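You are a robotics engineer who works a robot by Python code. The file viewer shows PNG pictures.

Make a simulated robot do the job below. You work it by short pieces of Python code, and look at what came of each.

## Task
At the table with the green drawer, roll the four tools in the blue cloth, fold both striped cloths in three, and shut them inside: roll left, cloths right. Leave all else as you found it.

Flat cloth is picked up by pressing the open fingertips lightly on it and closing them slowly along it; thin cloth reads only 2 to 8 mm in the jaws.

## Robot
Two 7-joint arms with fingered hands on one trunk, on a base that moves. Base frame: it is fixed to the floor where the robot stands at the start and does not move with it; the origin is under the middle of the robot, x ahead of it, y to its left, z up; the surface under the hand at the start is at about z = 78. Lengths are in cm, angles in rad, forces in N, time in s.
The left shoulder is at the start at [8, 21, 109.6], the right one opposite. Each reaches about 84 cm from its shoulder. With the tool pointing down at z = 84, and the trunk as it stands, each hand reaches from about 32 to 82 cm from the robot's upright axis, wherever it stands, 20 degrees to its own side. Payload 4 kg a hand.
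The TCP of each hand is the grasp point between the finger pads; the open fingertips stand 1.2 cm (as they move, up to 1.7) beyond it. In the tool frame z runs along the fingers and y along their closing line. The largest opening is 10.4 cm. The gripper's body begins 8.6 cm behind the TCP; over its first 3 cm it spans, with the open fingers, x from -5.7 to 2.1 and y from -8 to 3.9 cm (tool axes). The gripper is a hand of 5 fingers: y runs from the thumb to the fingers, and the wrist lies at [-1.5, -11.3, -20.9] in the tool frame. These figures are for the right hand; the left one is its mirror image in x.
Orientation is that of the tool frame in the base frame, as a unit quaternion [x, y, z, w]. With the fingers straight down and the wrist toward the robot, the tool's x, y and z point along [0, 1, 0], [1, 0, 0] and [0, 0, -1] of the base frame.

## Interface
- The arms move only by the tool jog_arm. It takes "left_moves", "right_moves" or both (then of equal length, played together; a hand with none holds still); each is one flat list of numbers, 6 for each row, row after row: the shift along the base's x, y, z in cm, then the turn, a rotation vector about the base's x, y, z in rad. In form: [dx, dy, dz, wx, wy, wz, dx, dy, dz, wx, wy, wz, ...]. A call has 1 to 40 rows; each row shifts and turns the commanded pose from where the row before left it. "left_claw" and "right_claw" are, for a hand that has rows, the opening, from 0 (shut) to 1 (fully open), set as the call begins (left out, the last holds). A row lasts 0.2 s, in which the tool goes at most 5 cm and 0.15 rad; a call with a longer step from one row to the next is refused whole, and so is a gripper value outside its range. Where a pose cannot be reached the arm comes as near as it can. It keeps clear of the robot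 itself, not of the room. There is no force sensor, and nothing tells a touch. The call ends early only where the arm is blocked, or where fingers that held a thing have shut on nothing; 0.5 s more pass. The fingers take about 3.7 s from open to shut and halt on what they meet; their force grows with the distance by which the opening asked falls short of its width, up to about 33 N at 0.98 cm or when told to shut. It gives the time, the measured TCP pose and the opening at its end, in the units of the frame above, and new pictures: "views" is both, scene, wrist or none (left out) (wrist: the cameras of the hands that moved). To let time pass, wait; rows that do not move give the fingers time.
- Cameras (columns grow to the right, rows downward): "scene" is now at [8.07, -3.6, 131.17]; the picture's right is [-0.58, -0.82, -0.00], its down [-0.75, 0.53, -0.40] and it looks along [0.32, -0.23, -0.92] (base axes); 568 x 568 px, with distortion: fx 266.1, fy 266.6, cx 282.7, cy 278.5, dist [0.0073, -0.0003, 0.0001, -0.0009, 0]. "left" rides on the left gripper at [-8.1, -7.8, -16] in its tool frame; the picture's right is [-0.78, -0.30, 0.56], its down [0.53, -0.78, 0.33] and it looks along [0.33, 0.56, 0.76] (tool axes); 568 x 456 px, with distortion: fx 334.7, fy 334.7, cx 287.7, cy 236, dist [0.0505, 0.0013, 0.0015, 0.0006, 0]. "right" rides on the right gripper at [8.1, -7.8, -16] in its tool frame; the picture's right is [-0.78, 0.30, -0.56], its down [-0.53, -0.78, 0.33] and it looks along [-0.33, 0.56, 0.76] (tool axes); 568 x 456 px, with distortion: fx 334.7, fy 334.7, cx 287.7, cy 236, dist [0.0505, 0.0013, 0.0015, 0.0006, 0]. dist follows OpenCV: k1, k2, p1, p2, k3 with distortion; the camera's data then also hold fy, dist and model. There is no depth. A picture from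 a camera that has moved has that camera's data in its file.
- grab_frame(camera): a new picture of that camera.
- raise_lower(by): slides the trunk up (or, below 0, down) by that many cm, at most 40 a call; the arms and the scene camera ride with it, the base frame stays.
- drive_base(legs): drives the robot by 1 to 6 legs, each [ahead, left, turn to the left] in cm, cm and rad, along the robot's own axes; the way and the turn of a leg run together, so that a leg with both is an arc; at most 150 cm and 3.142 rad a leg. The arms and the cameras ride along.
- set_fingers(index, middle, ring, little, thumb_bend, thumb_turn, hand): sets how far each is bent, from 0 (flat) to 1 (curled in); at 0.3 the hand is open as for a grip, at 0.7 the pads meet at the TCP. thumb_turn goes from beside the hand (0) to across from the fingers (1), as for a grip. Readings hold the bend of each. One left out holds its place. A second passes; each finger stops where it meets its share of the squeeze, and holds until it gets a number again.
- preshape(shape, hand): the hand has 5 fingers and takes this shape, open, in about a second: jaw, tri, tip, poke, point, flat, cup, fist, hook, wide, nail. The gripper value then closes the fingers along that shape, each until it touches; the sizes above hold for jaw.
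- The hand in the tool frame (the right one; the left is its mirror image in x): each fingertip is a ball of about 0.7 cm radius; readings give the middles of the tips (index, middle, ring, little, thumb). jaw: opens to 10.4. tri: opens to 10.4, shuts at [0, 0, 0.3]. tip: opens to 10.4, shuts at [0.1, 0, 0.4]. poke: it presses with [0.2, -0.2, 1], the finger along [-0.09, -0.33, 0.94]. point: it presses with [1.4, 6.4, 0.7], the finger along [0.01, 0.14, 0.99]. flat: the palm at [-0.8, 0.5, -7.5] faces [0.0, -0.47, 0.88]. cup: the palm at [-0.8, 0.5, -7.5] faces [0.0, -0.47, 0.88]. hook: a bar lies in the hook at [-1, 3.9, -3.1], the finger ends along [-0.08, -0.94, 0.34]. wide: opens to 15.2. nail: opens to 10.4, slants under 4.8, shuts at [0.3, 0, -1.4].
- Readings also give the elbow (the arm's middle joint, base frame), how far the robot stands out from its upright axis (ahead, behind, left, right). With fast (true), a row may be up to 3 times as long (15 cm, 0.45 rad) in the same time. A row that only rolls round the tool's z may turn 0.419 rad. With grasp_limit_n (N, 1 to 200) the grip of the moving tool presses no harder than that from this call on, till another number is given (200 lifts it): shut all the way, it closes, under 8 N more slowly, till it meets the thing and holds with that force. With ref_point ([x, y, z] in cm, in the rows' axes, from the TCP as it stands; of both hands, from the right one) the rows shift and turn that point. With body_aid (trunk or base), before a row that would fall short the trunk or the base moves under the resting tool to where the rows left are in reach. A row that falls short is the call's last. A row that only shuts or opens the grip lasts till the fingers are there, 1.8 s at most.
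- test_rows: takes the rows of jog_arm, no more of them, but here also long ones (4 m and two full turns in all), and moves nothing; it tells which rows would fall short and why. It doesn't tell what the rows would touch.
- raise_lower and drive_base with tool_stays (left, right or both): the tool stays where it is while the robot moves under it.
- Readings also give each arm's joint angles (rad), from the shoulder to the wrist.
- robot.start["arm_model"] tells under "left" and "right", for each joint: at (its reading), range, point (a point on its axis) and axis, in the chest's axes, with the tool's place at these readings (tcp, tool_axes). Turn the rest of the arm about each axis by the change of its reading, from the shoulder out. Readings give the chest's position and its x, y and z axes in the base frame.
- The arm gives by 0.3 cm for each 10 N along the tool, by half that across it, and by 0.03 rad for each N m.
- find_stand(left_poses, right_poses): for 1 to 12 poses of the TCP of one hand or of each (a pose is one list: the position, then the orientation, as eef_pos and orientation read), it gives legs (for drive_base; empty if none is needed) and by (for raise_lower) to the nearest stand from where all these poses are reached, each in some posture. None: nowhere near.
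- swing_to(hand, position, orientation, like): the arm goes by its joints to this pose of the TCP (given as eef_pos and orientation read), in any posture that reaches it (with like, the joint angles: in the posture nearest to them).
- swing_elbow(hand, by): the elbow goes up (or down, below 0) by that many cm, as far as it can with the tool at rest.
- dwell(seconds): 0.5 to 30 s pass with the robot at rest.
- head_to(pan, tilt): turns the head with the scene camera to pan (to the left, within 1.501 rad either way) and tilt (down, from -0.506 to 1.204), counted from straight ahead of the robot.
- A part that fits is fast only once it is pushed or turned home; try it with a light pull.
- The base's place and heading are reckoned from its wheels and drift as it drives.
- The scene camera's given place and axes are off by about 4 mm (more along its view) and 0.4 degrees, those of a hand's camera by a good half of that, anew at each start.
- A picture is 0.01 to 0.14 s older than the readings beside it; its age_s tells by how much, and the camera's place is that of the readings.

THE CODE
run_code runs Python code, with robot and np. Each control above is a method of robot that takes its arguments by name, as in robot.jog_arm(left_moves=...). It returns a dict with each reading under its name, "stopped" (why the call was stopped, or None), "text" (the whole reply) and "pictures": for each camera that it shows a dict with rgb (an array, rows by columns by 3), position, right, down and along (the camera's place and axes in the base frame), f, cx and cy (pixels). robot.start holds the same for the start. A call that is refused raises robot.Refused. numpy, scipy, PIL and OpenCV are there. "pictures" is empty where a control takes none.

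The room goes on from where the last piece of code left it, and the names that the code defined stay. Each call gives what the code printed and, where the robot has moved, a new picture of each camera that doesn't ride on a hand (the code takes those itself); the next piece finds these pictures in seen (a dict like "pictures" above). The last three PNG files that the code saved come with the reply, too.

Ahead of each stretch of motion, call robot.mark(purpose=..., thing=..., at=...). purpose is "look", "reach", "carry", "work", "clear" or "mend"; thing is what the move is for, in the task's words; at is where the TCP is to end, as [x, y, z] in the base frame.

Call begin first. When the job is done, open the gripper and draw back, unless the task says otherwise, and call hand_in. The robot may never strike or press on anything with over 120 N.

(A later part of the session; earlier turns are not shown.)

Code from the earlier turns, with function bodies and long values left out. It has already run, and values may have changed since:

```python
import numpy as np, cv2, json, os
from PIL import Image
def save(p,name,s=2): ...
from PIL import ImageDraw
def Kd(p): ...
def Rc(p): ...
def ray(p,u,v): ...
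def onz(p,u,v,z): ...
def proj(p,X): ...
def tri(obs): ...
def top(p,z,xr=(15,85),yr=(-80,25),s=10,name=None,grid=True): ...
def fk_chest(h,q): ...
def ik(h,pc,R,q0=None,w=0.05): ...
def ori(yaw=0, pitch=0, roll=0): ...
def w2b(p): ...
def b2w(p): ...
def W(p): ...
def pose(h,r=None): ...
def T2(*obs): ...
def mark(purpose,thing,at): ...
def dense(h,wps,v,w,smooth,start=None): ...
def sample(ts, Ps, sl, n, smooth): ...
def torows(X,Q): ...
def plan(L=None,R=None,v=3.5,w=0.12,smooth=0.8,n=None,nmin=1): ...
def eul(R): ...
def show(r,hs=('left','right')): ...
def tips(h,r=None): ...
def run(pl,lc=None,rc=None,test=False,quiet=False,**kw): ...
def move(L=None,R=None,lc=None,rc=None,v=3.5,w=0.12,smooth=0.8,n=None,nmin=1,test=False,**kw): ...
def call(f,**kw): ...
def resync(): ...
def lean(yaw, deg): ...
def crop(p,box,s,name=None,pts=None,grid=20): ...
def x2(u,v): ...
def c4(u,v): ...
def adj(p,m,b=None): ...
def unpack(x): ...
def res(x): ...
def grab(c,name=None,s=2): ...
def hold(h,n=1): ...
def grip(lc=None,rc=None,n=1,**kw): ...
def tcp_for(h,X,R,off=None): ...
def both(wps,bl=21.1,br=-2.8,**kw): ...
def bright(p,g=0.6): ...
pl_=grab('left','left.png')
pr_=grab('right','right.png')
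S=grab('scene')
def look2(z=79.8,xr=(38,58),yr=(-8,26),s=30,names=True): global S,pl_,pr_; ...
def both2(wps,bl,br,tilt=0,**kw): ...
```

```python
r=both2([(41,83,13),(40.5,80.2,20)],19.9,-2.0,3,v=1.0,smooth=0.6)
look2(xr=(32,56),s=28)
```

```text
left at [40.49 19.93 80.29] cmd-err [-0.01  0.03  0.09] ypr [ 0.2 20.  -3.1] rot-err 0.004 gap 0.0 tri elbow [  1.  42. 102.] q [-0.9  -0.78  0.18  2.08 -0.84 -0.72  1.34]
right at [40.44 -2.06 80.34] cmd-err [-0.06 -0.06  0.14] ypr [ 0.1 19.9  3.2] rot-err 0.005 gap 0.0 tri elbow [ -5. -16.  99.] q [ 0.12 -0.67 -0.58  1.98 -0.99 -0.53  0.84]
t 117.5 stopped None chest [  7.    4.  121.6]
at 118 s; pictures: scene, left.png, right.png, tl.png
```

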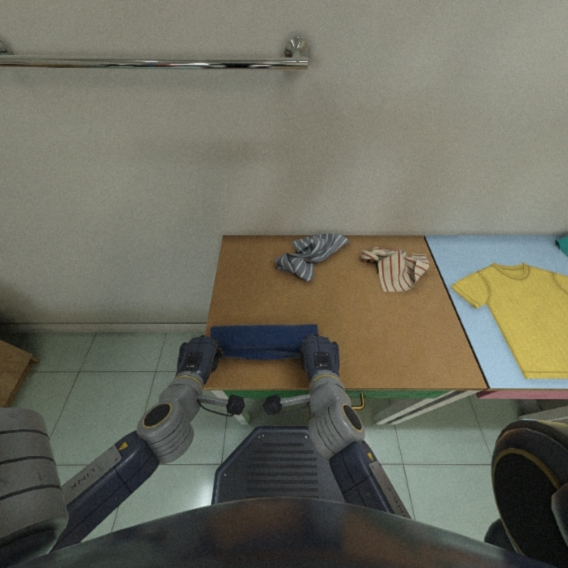

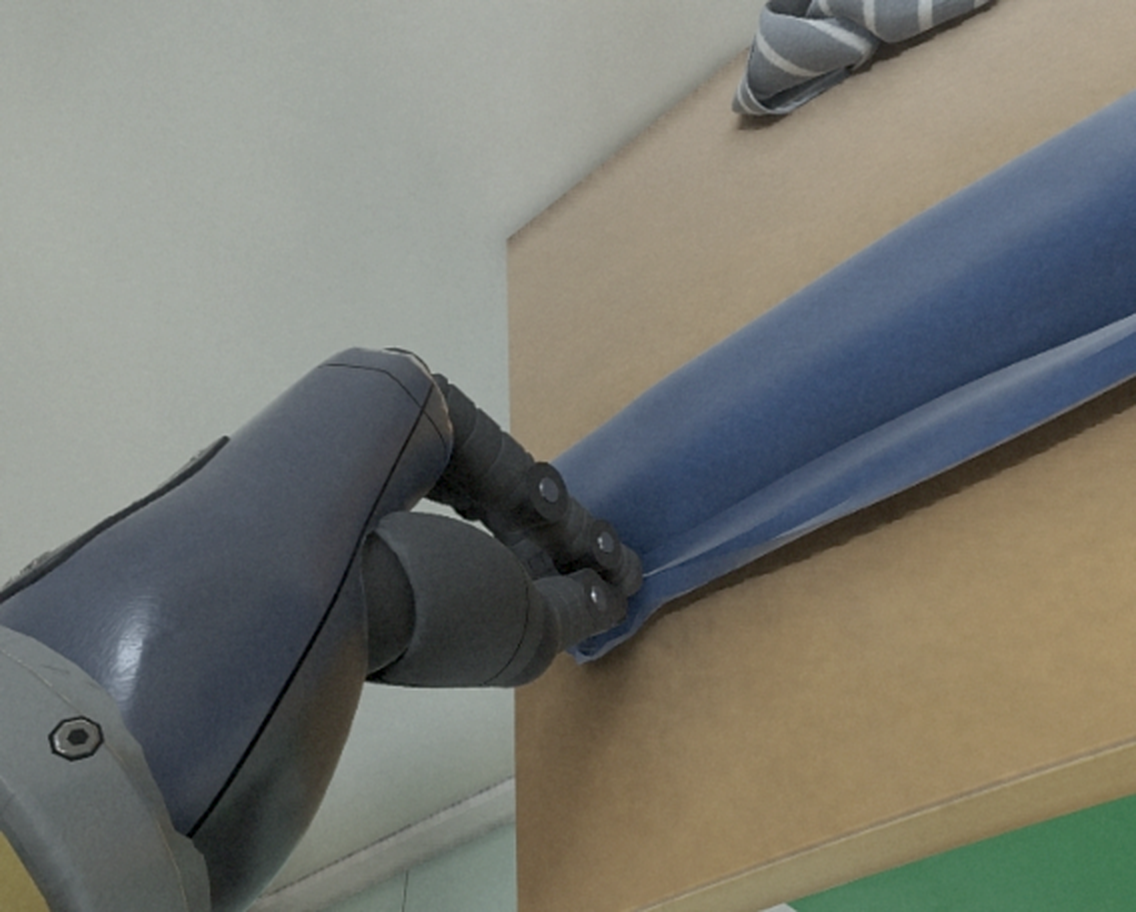

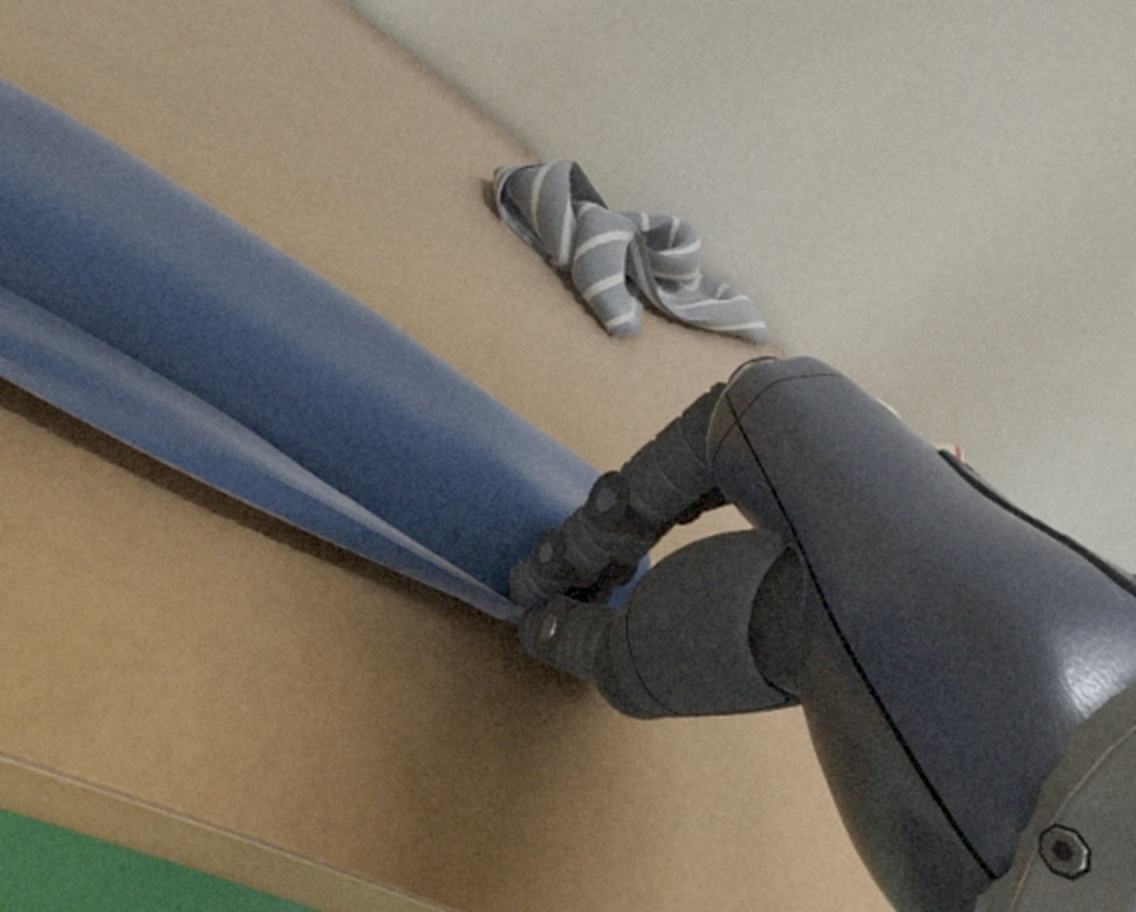

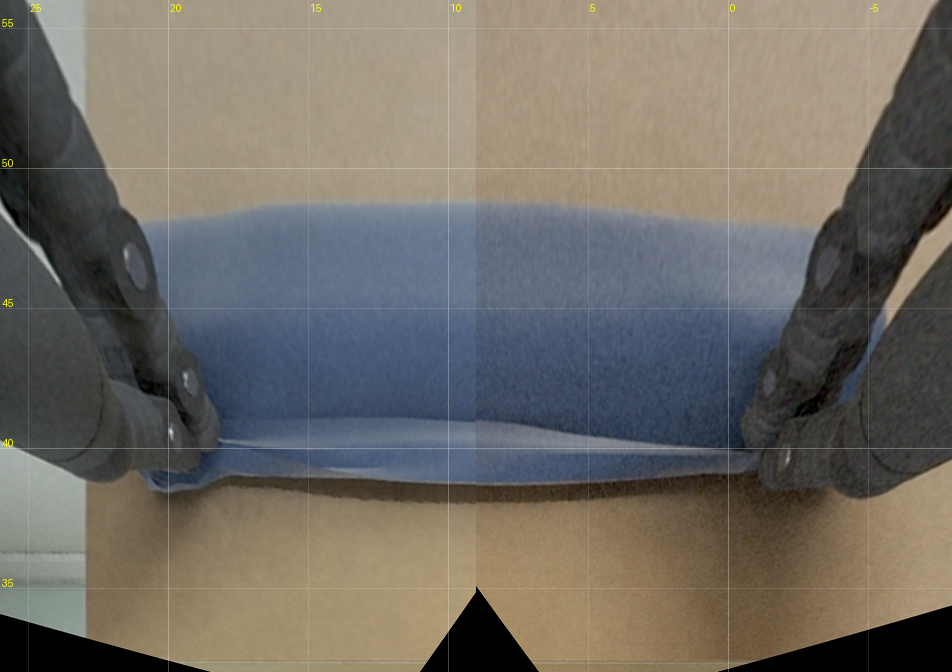

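```python
mark('clear','the end of the blue cloth',(41,19,85))
r=move(L=[((40.2,19.9,80.7),None)],R=[((40.2,-2,80.7),None)],lc=2.4,rc=2.4,n=5,smooth=0.5)
mark('reach','the roll',(45,8.6,86))
r=move(L=[((39.8,20.3,83.5),ori(0,15,-3),1.5),((42,16,86),ori(0,10)),((44.5,8.8,86.5),ori(0,5))],R=[((39.8,-2.4,83.5),ori(0,15,3),1.5),((41,-10,87),ori(15,10)),((45,-20,89),ori(45,5))],v=2.5,lc=8)
r=call('preshape',shape='jaw',hand='left')
look2(xr=(32,56),s=28); top(bright(pl_),79.5,xr=(32,56),yr=(-8,26),s=28,name='tl.png')
```

```text
left at [40.18 19.88 80.78] cmd-err [-0.02 -0.02  0.08] ypr [ 0.2 20.  -3.1] rot-err 0.004 gap 2.33 tri elbow [  1.  42. 102.] q [-0.89 -0.79  0.18  2.1  -0.85 -0.73  1.34]
right at [40.24 -2.07 80.83] cmd-err [ 0.04 -0.07  0.13] ypr [ 0.1 20.   3.2] rot-err 0.004 gap 2.56 tri elbow [ -5. -16.  99.] q [ 0.11 -0.68 -0.58  2.   -0.99 -0.54  0.83]
t 120.0 stopped None chest [  7.    4.  121.6]
left at [44.49  8.8  86.54] cmd-err [-0.01  0.    0.04] ypr [-0.1  5.   0.1] rot-err 0.003 gap 7.96 tri elbow [12. 29. 92.] q [-1.14 -0.1   0.39  2.1  -0.45 -1.45  0.69]
right at [ 44.99 -20.07  89.05] cmd-err [-0.01 -0.07  0.05] ypr [44.9  5.   0.1] rot-err 0.002 gap 2.56 tri elbow [ 17. -16.  92.] q [-0.12  0.13  0.7   2.02  0.67 -1.88 -1.09]
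t 123.5 stopped None chest [  7.2   3.8 121.6]
at 125 s; pictures: scene, left.png, right.png, tl.png
```

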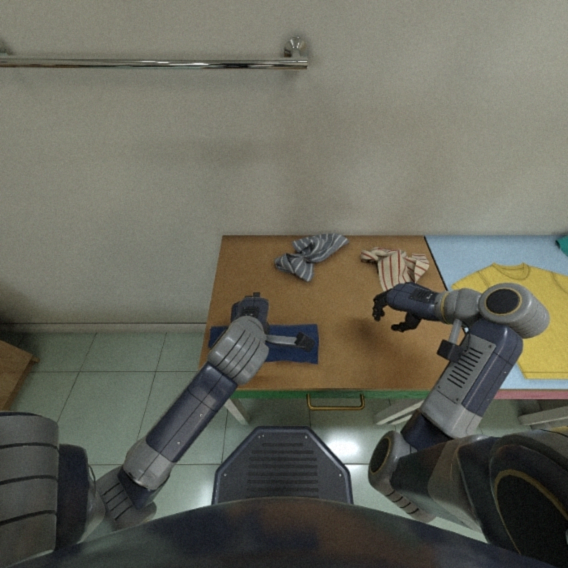

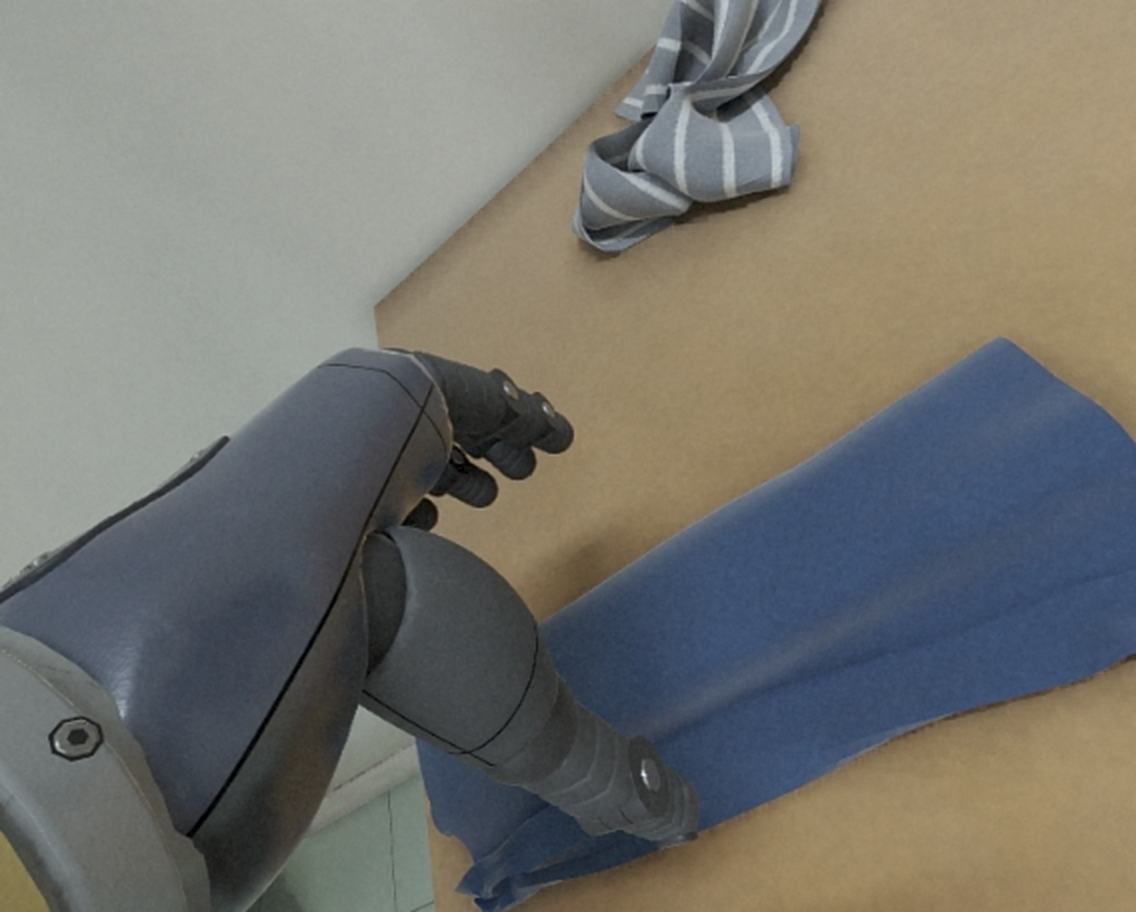

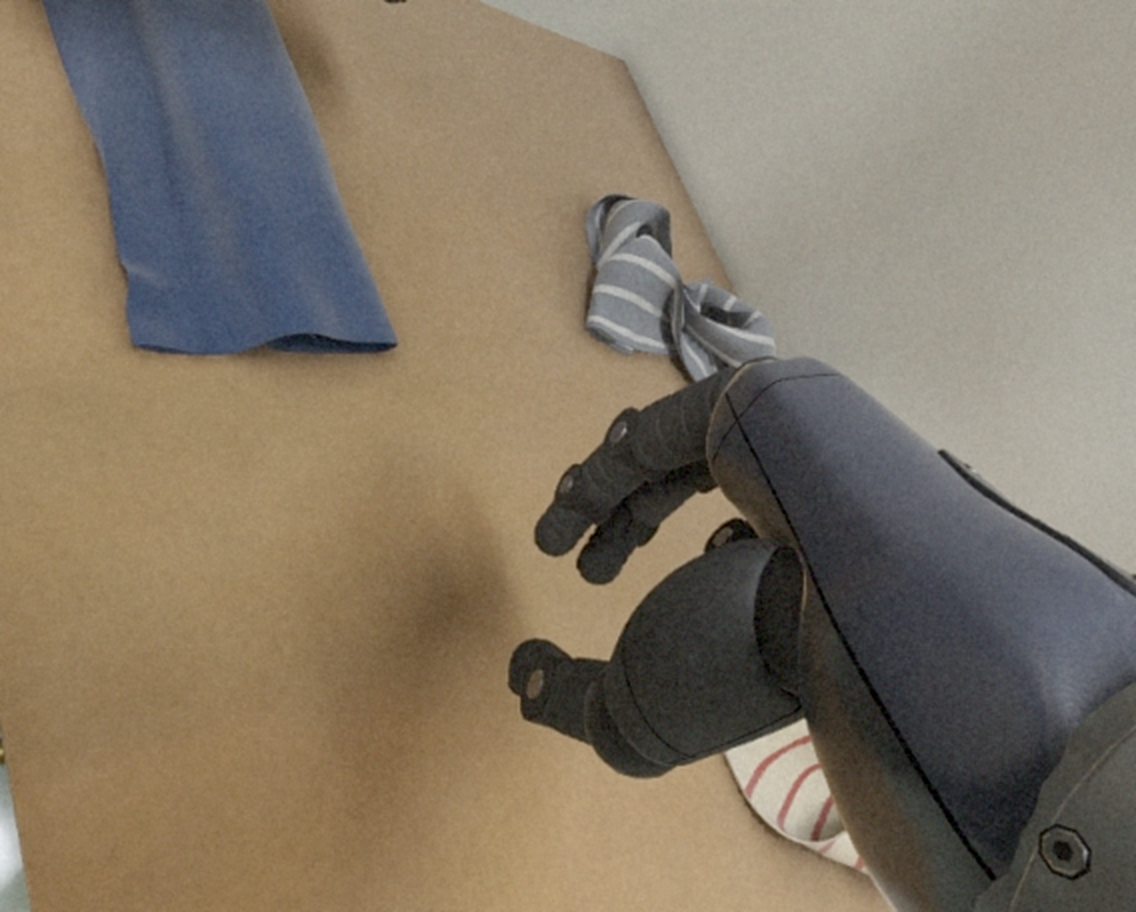

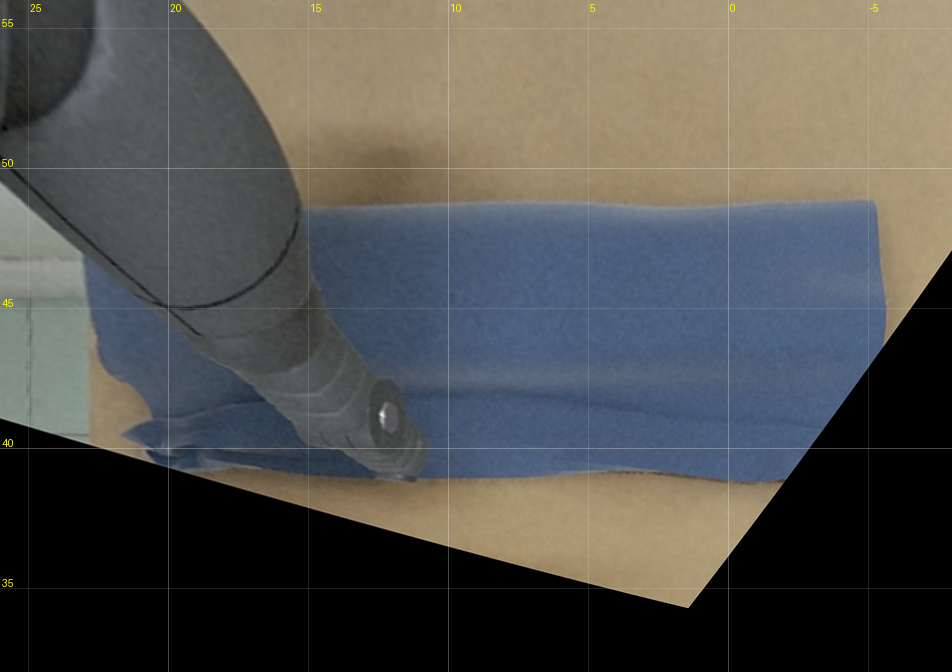

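```python
crop(bright(pl_,.6),(190,250,568,456),3,'a.png'); crop(bright(pr_,.55),(0,60,230,200),5,'b.png'); crop(bright(S,.6),(190,290,340,380),7,'c.png')
```

```text
at 125 s; pictures: a.png, b.png, c.png
```

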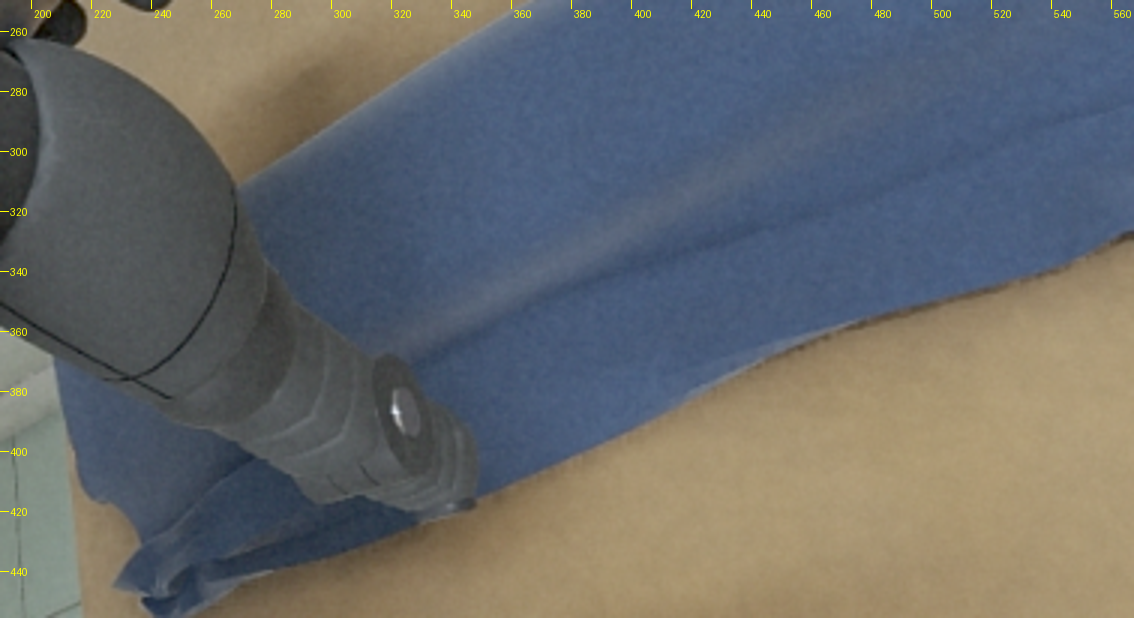

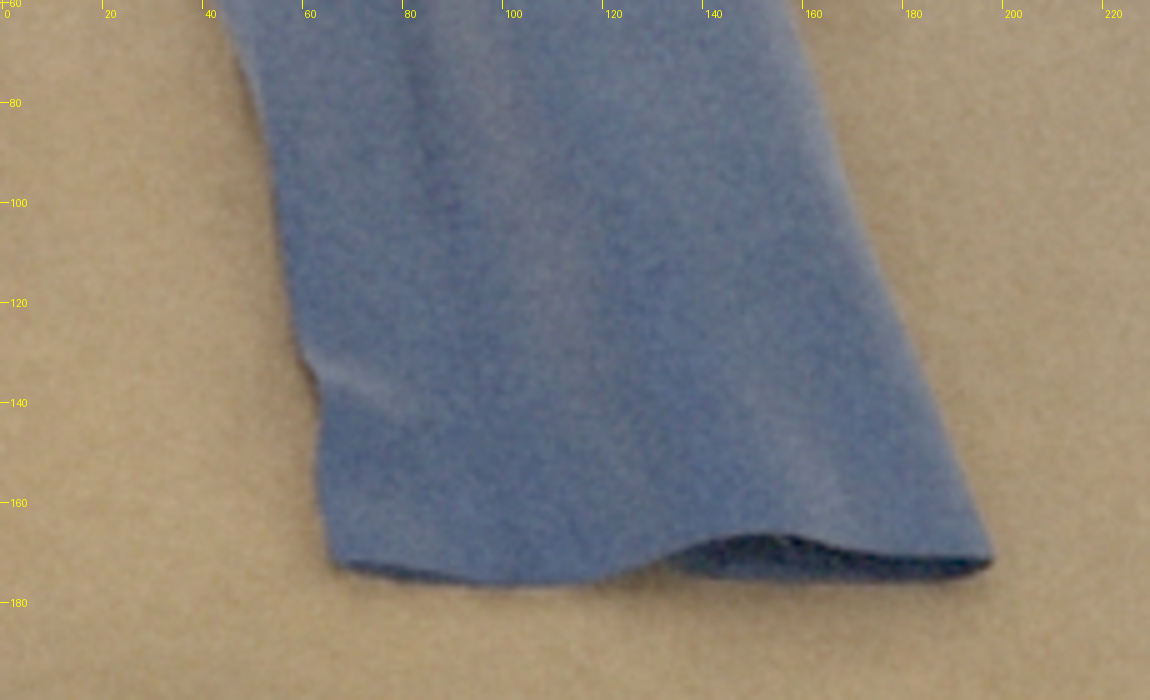

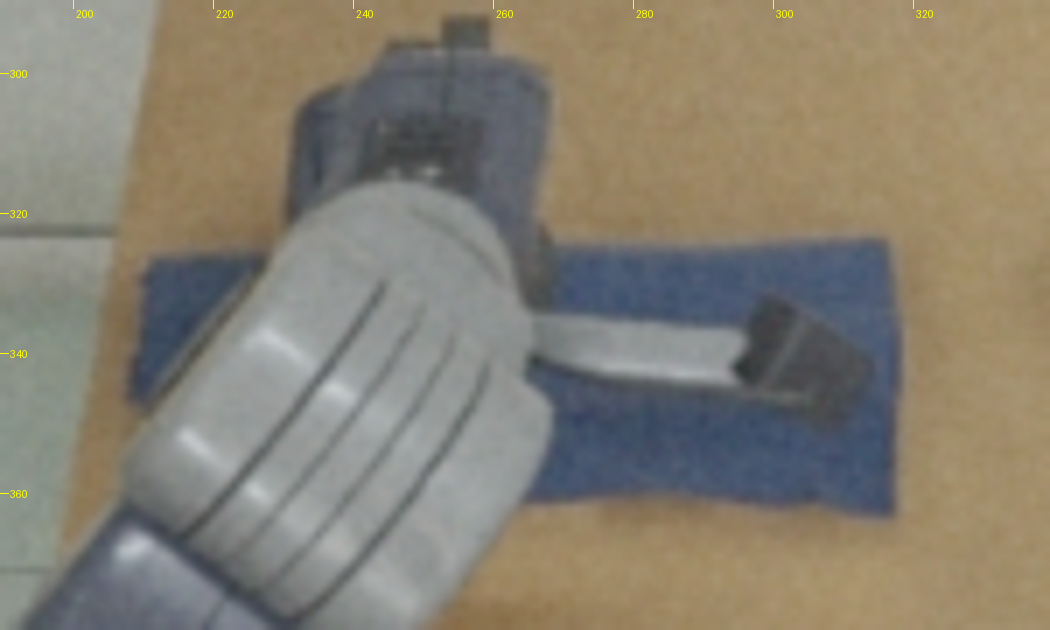

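```python
mark('reach','the roll',(46,8.7,79.4))
wl=[((45.7,8.7,82.5),ori(0,3)),((45.8,8.7,79.55),ori(0,2),0.8)]
wr=[((46,-18,87),ori(80,35))]
pl=plan(L=wl,R=wr,n=10); run(pl,test=True)
r=run(pl,lc=6.6); print(tips('left'))
pl_=grab('left'); pr_=grab('right'); save(bright(pl_,.7),'left.png'); save(bright(pr_,.6),'right.png')
```

```text
10 rows: every row is in reach
left fingertips at the last pose, as now bent (base frame): [[51.2, -9.9, 79.6], [52.0, -8.4, 79.4], [52.5, -6.9, 79.8], [52.7, -5.2, 81.7], [40.4, -5.4, 79.3]]
right fingertips at the last pose, as now bent (base frame): [[37.2, -30.6, 87.9], [38.8, -31.5, 87.9], [37.4, -37.1, 91.3], [38.1, -38.1, 91.7], [36.4, -33.9, 85.7]]
left at [45.7   8.67 79.59] cmd-err [-0.1  -0.03  0.04] ypr [-0.1  1.7  0.1] rot-err 0.005 gap 6.63 jaw elbow [12. 29. 92.] q [-1.11 -0.13  0.4   1.89 -0.4  -1.26  0.74]
right at [ 45.98 -18.15  87.02] cmd-err [-0.02 -0.15  0.02] ypr [79.9 34.8  0.2] rot-err 0.005 gap 2.56 tri elbow [ 19. -23.  92.] q [ 0.84  0.3  -0.25  1.4   1.34 -2.01 -1.59]
t 127.4 stopped None chest [  7.2   3.8 121.6]
[[49.68  8.07 79.3 ]
 [49.71  9.74 79.38]
 [49.72 11.33 79.73]
 [49.53 12.97 80.78]
 [41.68  8.68 79.21]]
at 127 s; pictures: scene, left.png, right.png
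```

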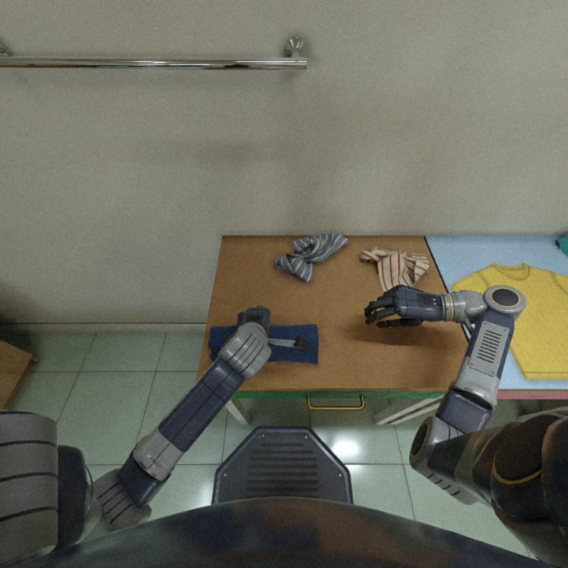

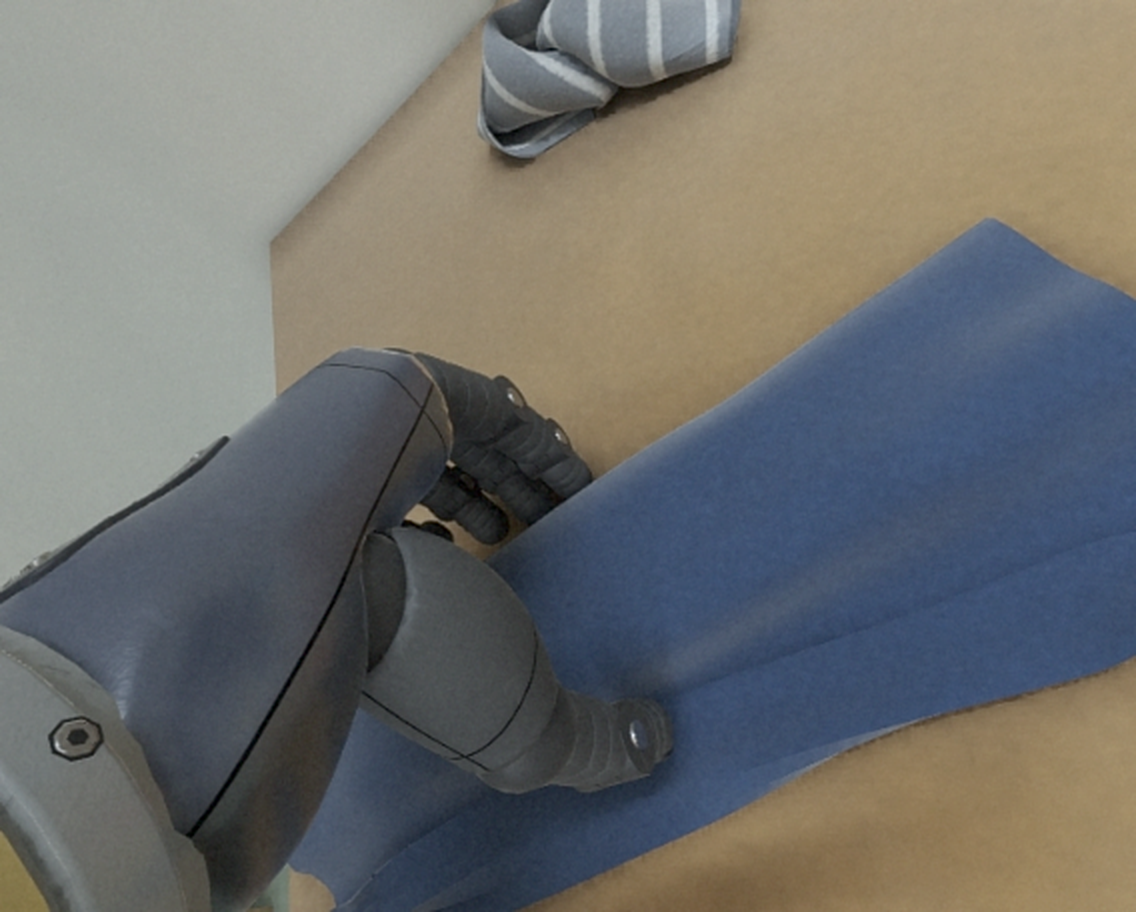

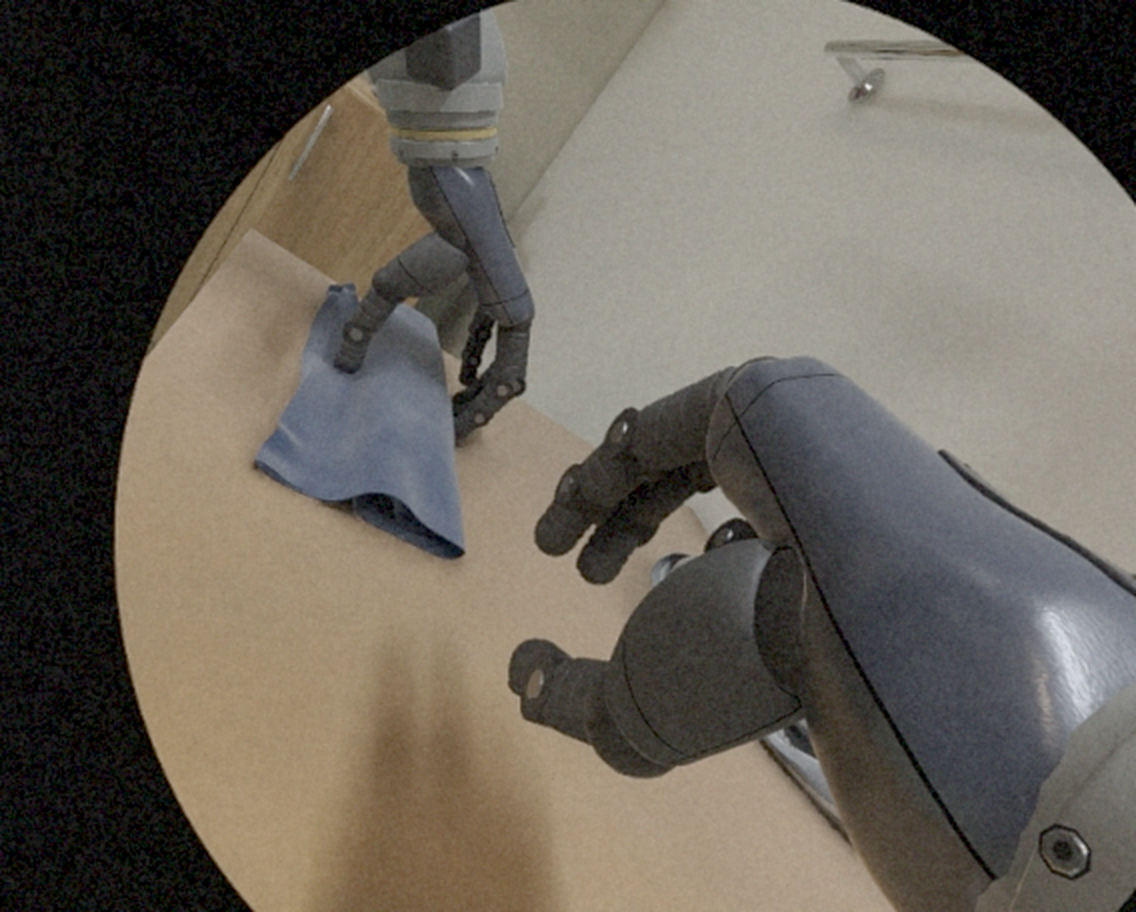

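```python
r=move(L=[((45.9,8.7,79.2),ori(0,2),0.6)],R=[((46,-16,87),ori(72,27))],smooth=0.4)
r=grip(lc=0,grasp_limit_n=14); print(tips('left'))
pl_=grab('left'); pr_=grab('right'); save(bright(pl_,.7),'left.png'); save(bright(pr_,.6),'right.png')
```

```text
left at [45.87  8.64 79.35] cmd-err [-0.03 -0.06  0.15] ypr [-0.1  1.7  0.1] rot-err 0.005 gap 6.66 jaw elbow [12. 29. 92.] q [-1.1  -0.12  0.4   1.88 -0.4  -1.25  0.74]
right at [ 45.99 -16.06  87.1 ] cmd-err [-0.01 -0.06  0.1 ] ypr [71.9 26.9 -0.2] rot-err 0.004 gap 2.56 tri elbow [ 17. -20.  92.] q [ 0.82  0.18 -0.26  1.63  1.21 -1.89 -1.46]
t 128.5 stopped None chest [  7.1   3.8 121.6]
left at [45.79  8.62 79.35] cmd-err [-0.11 -0.08  0.15] ypr [-0.1  1.7 -0. ] rot-err 0.006 gap 3.15 jaw elbow [12. 29. 92.] q [-1.1  -0.12  0.4   1.88 -0.4  -1.26  0.74]
t 131.3 stopped None chest [  7.1   3.8 121.6]
[[47.38  7.99 79.05]
 [47.33  9.67 78.99]
 [47.28 11.4  79.37]
 [46.91 12.91 80.54]
 [42.41  8.56 78.99]]
at 132 s; pictures: scene, left.png, right.png
```

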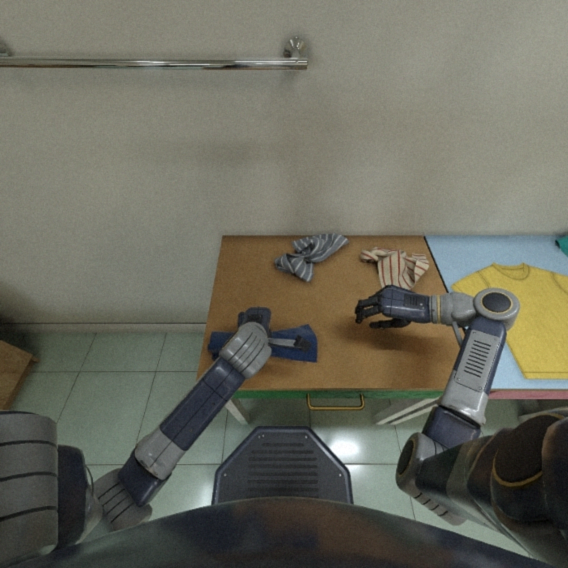

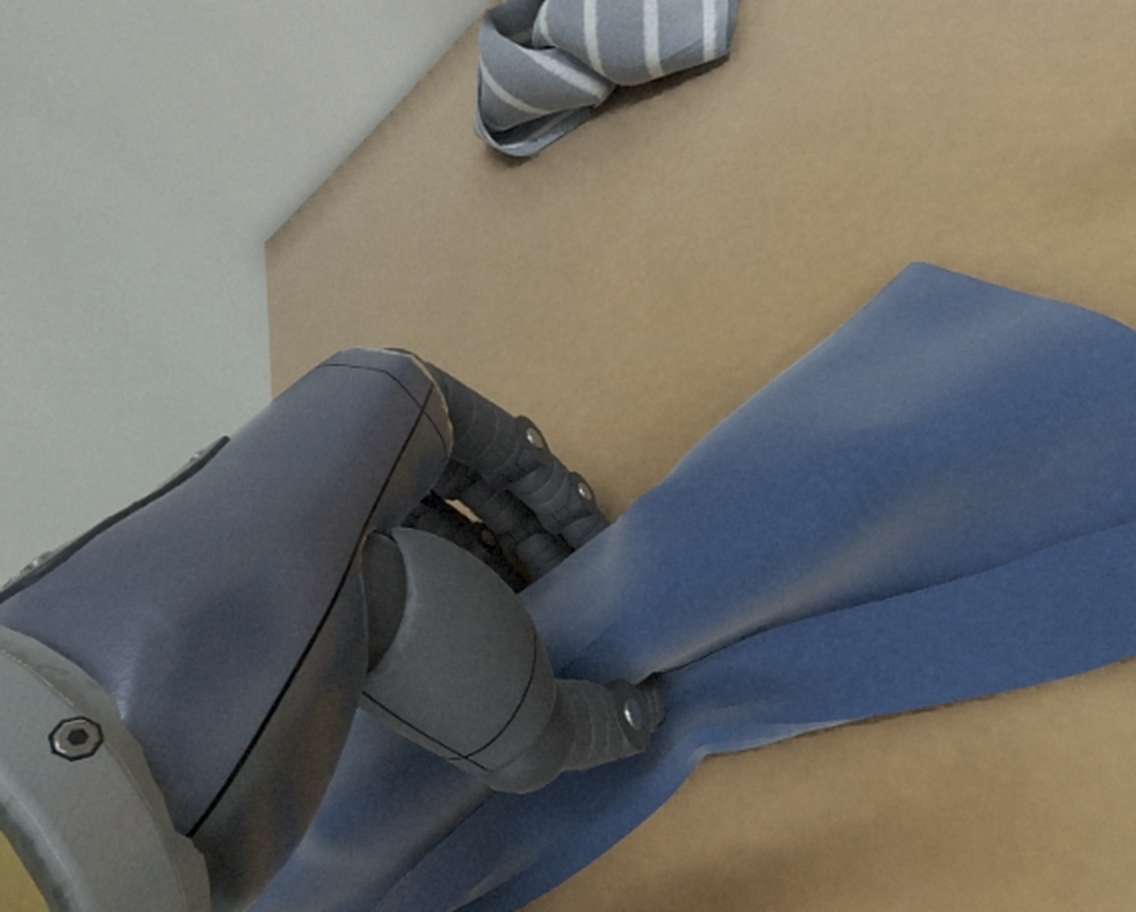

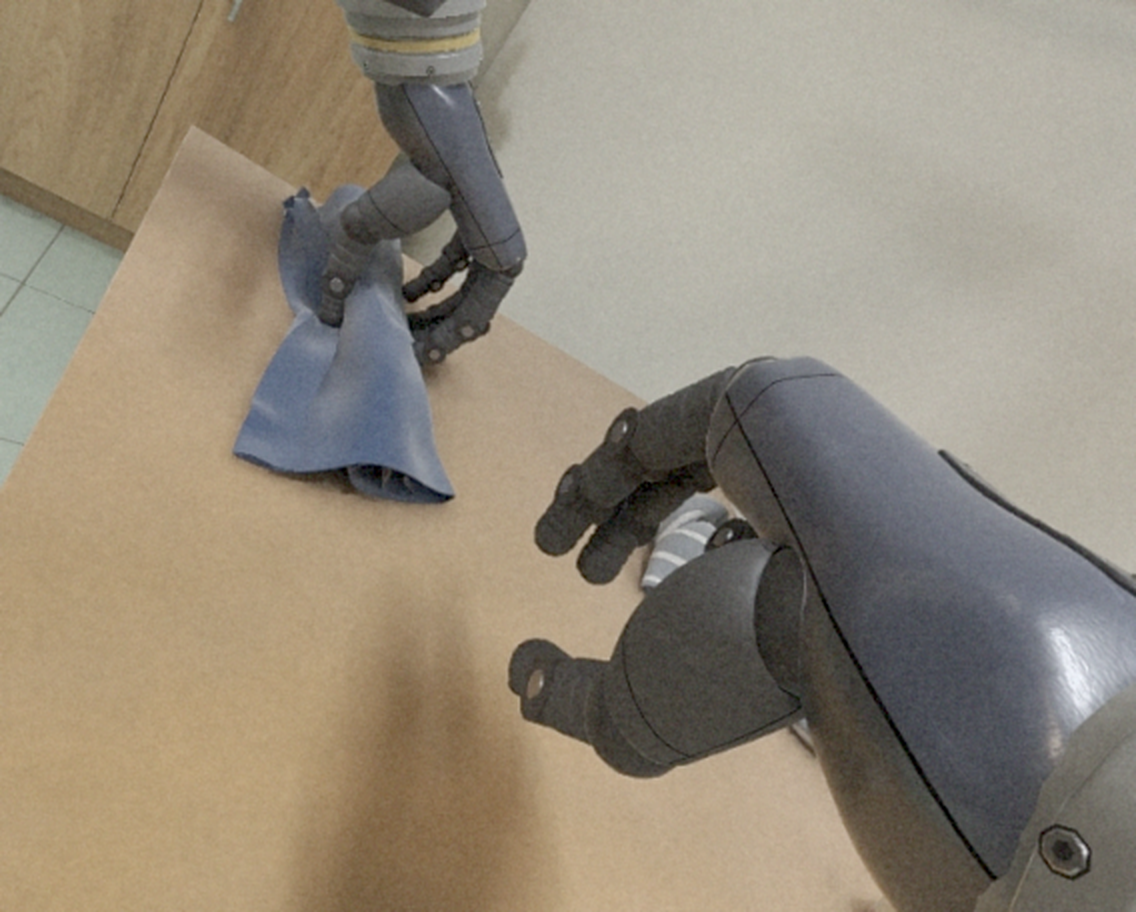

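```python
mark('work','roll the tools in the blue cloth: turn the roll on over its end',(47,8.7,85))
wl=[((45.9,8.7,81.5),ori(0,0),0.8),((46.5,8.7,86),ori(0,-30),1.5)]
pl=plan(L=wl,w=0.08); run(pl,test=True)
r=run(pl); print(tips('left'))
pl_=grab('left'); pr_=grab('right'); save(bright(pl_,.7),'left.png'); save(bright(pr_,.6),'right.png')
```

```text
12 rows: every row is in reach
left fingertips at the last pose, as now bent (base frame): [[47.4, -8.4, 84.9], [47.8, -6.9, 85.0], [48.8, -5.5, 85.3], [49.2, -4.0, 86.7], [43.8, -6.7, 87.4]]
left at [46.43  8.66 86.02] cmd-err [-0.07 -0.04  0.02] ypr [  0.1 -30.2  -0.3] rot-err 0.007 gap 1.89 jaw elbow [22. 15. 94.] q [-0.87  0.46  0.58  1.69 -0.3  -1.95  0.2 ]
t 134.8 stopped None chest [  7.2   3.8 121.6]
[[47.13  8.02 84.89]
 [47.1   9.87 84.76]
 [47.59 11.46 85.36]
 [47.2  12.83 86.86]
 [43.44  8.6  87.46]]
at 135 s; pictures: scene, left.png, right.png
```

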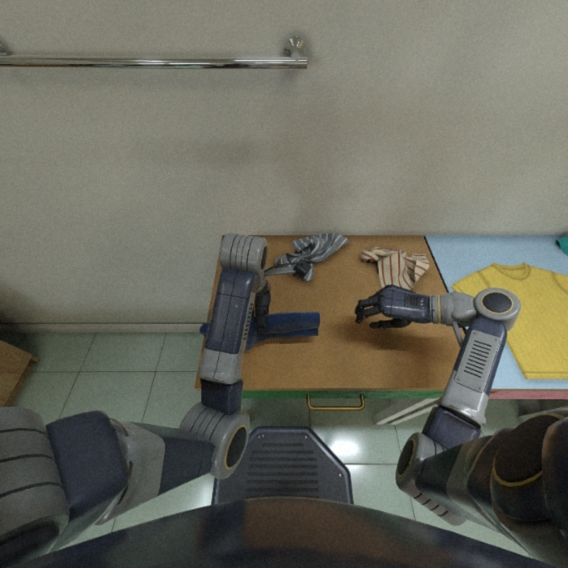

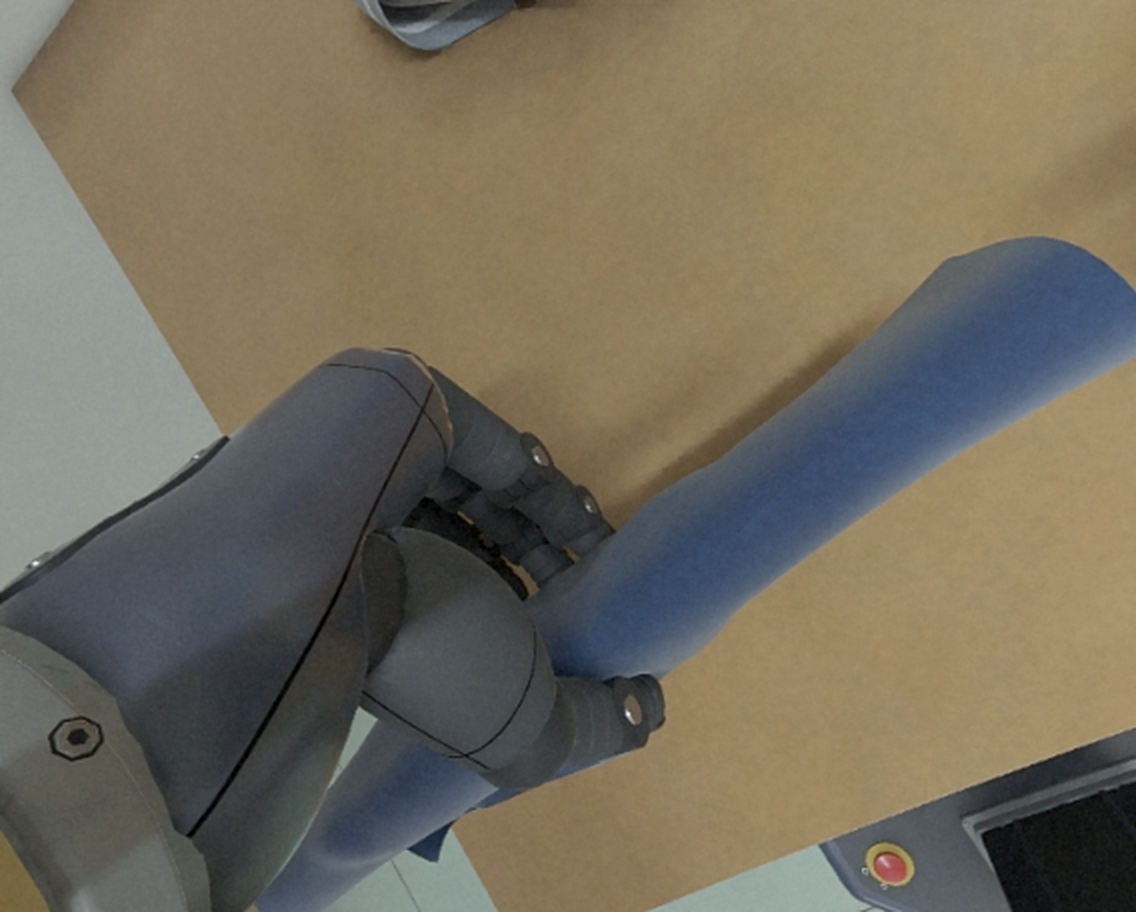

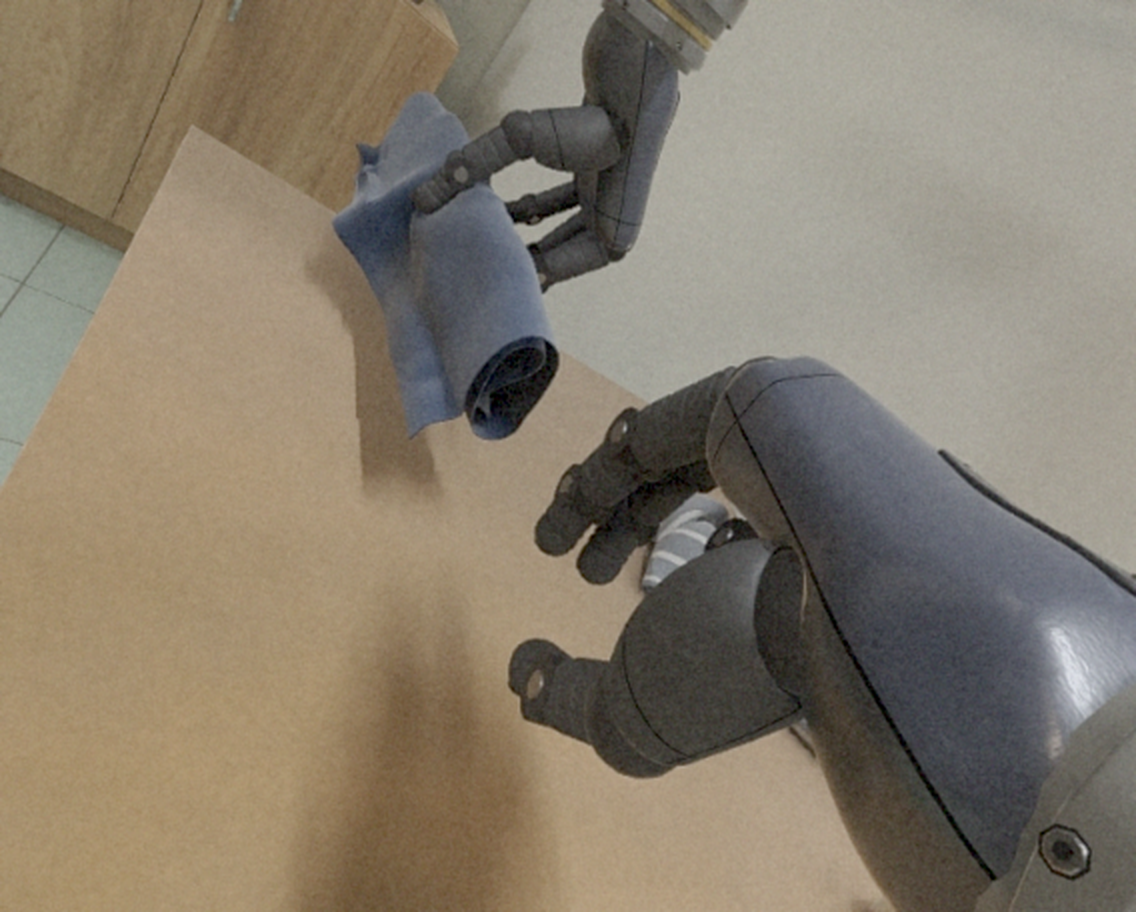

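```python
def side(p,b,ar,zr,s=50,name=None):
    As=np.arange(ar[0],ar[1],1/s); zs=np.arange(zr[1],zr[0],-1/s); A,Z=np.meshgrid(As,zs)
    uv=proj(p,np.stack([A.ravel(),np.full(A.size,b),Z.ravel()],1))
    im=cv2.remap(p['rgb'],uv[:,0].reshape(A.shape).astype('f4'),uv[:,1].reshape(A.shape).astype('f4'),cv2.INTER_CUBIC)
    I=Image.fromarray(im); D=ImageDraw.Draw(I,'RGBA')
    for a in range(int(ar[0]),int(ar[1])+1): D.line([((a-ar[0])*s,0),((a-ar[0])*s,10)],fill=(255,255,0,255)); D.text(((a-ar[0])*s+2,10),str(a),fill=(255,255,0,255))
    for z in range(int(zr[0]),int(zr[1])+1): D.line([(0,(zr[1]-z)*s),(10,(zr[1]-z)*s)],fill=(255,255,0,255)); D.text((12,(zr[1]-z)*s-5),str(z),fill=(255,255,0,255))
    if name: I.save(name)
    return I
def avg(c,n=6):
    ps=[grab(c) for _ in range(n)]; q=dict(ps[-1]); q['rgb']=np.mean([p['rgb'].astype(float) for p in ps],0).round().astype('u1'); return q
pa=avg('right')
side(bright(pa,.42),-4.6,(38,54),(78,92),60,'a.png'); crop(bright(pa,.45),(160,120,300,240),8,'b.png')
```

```text
at 137 s; pictures: a.png, b.png
```

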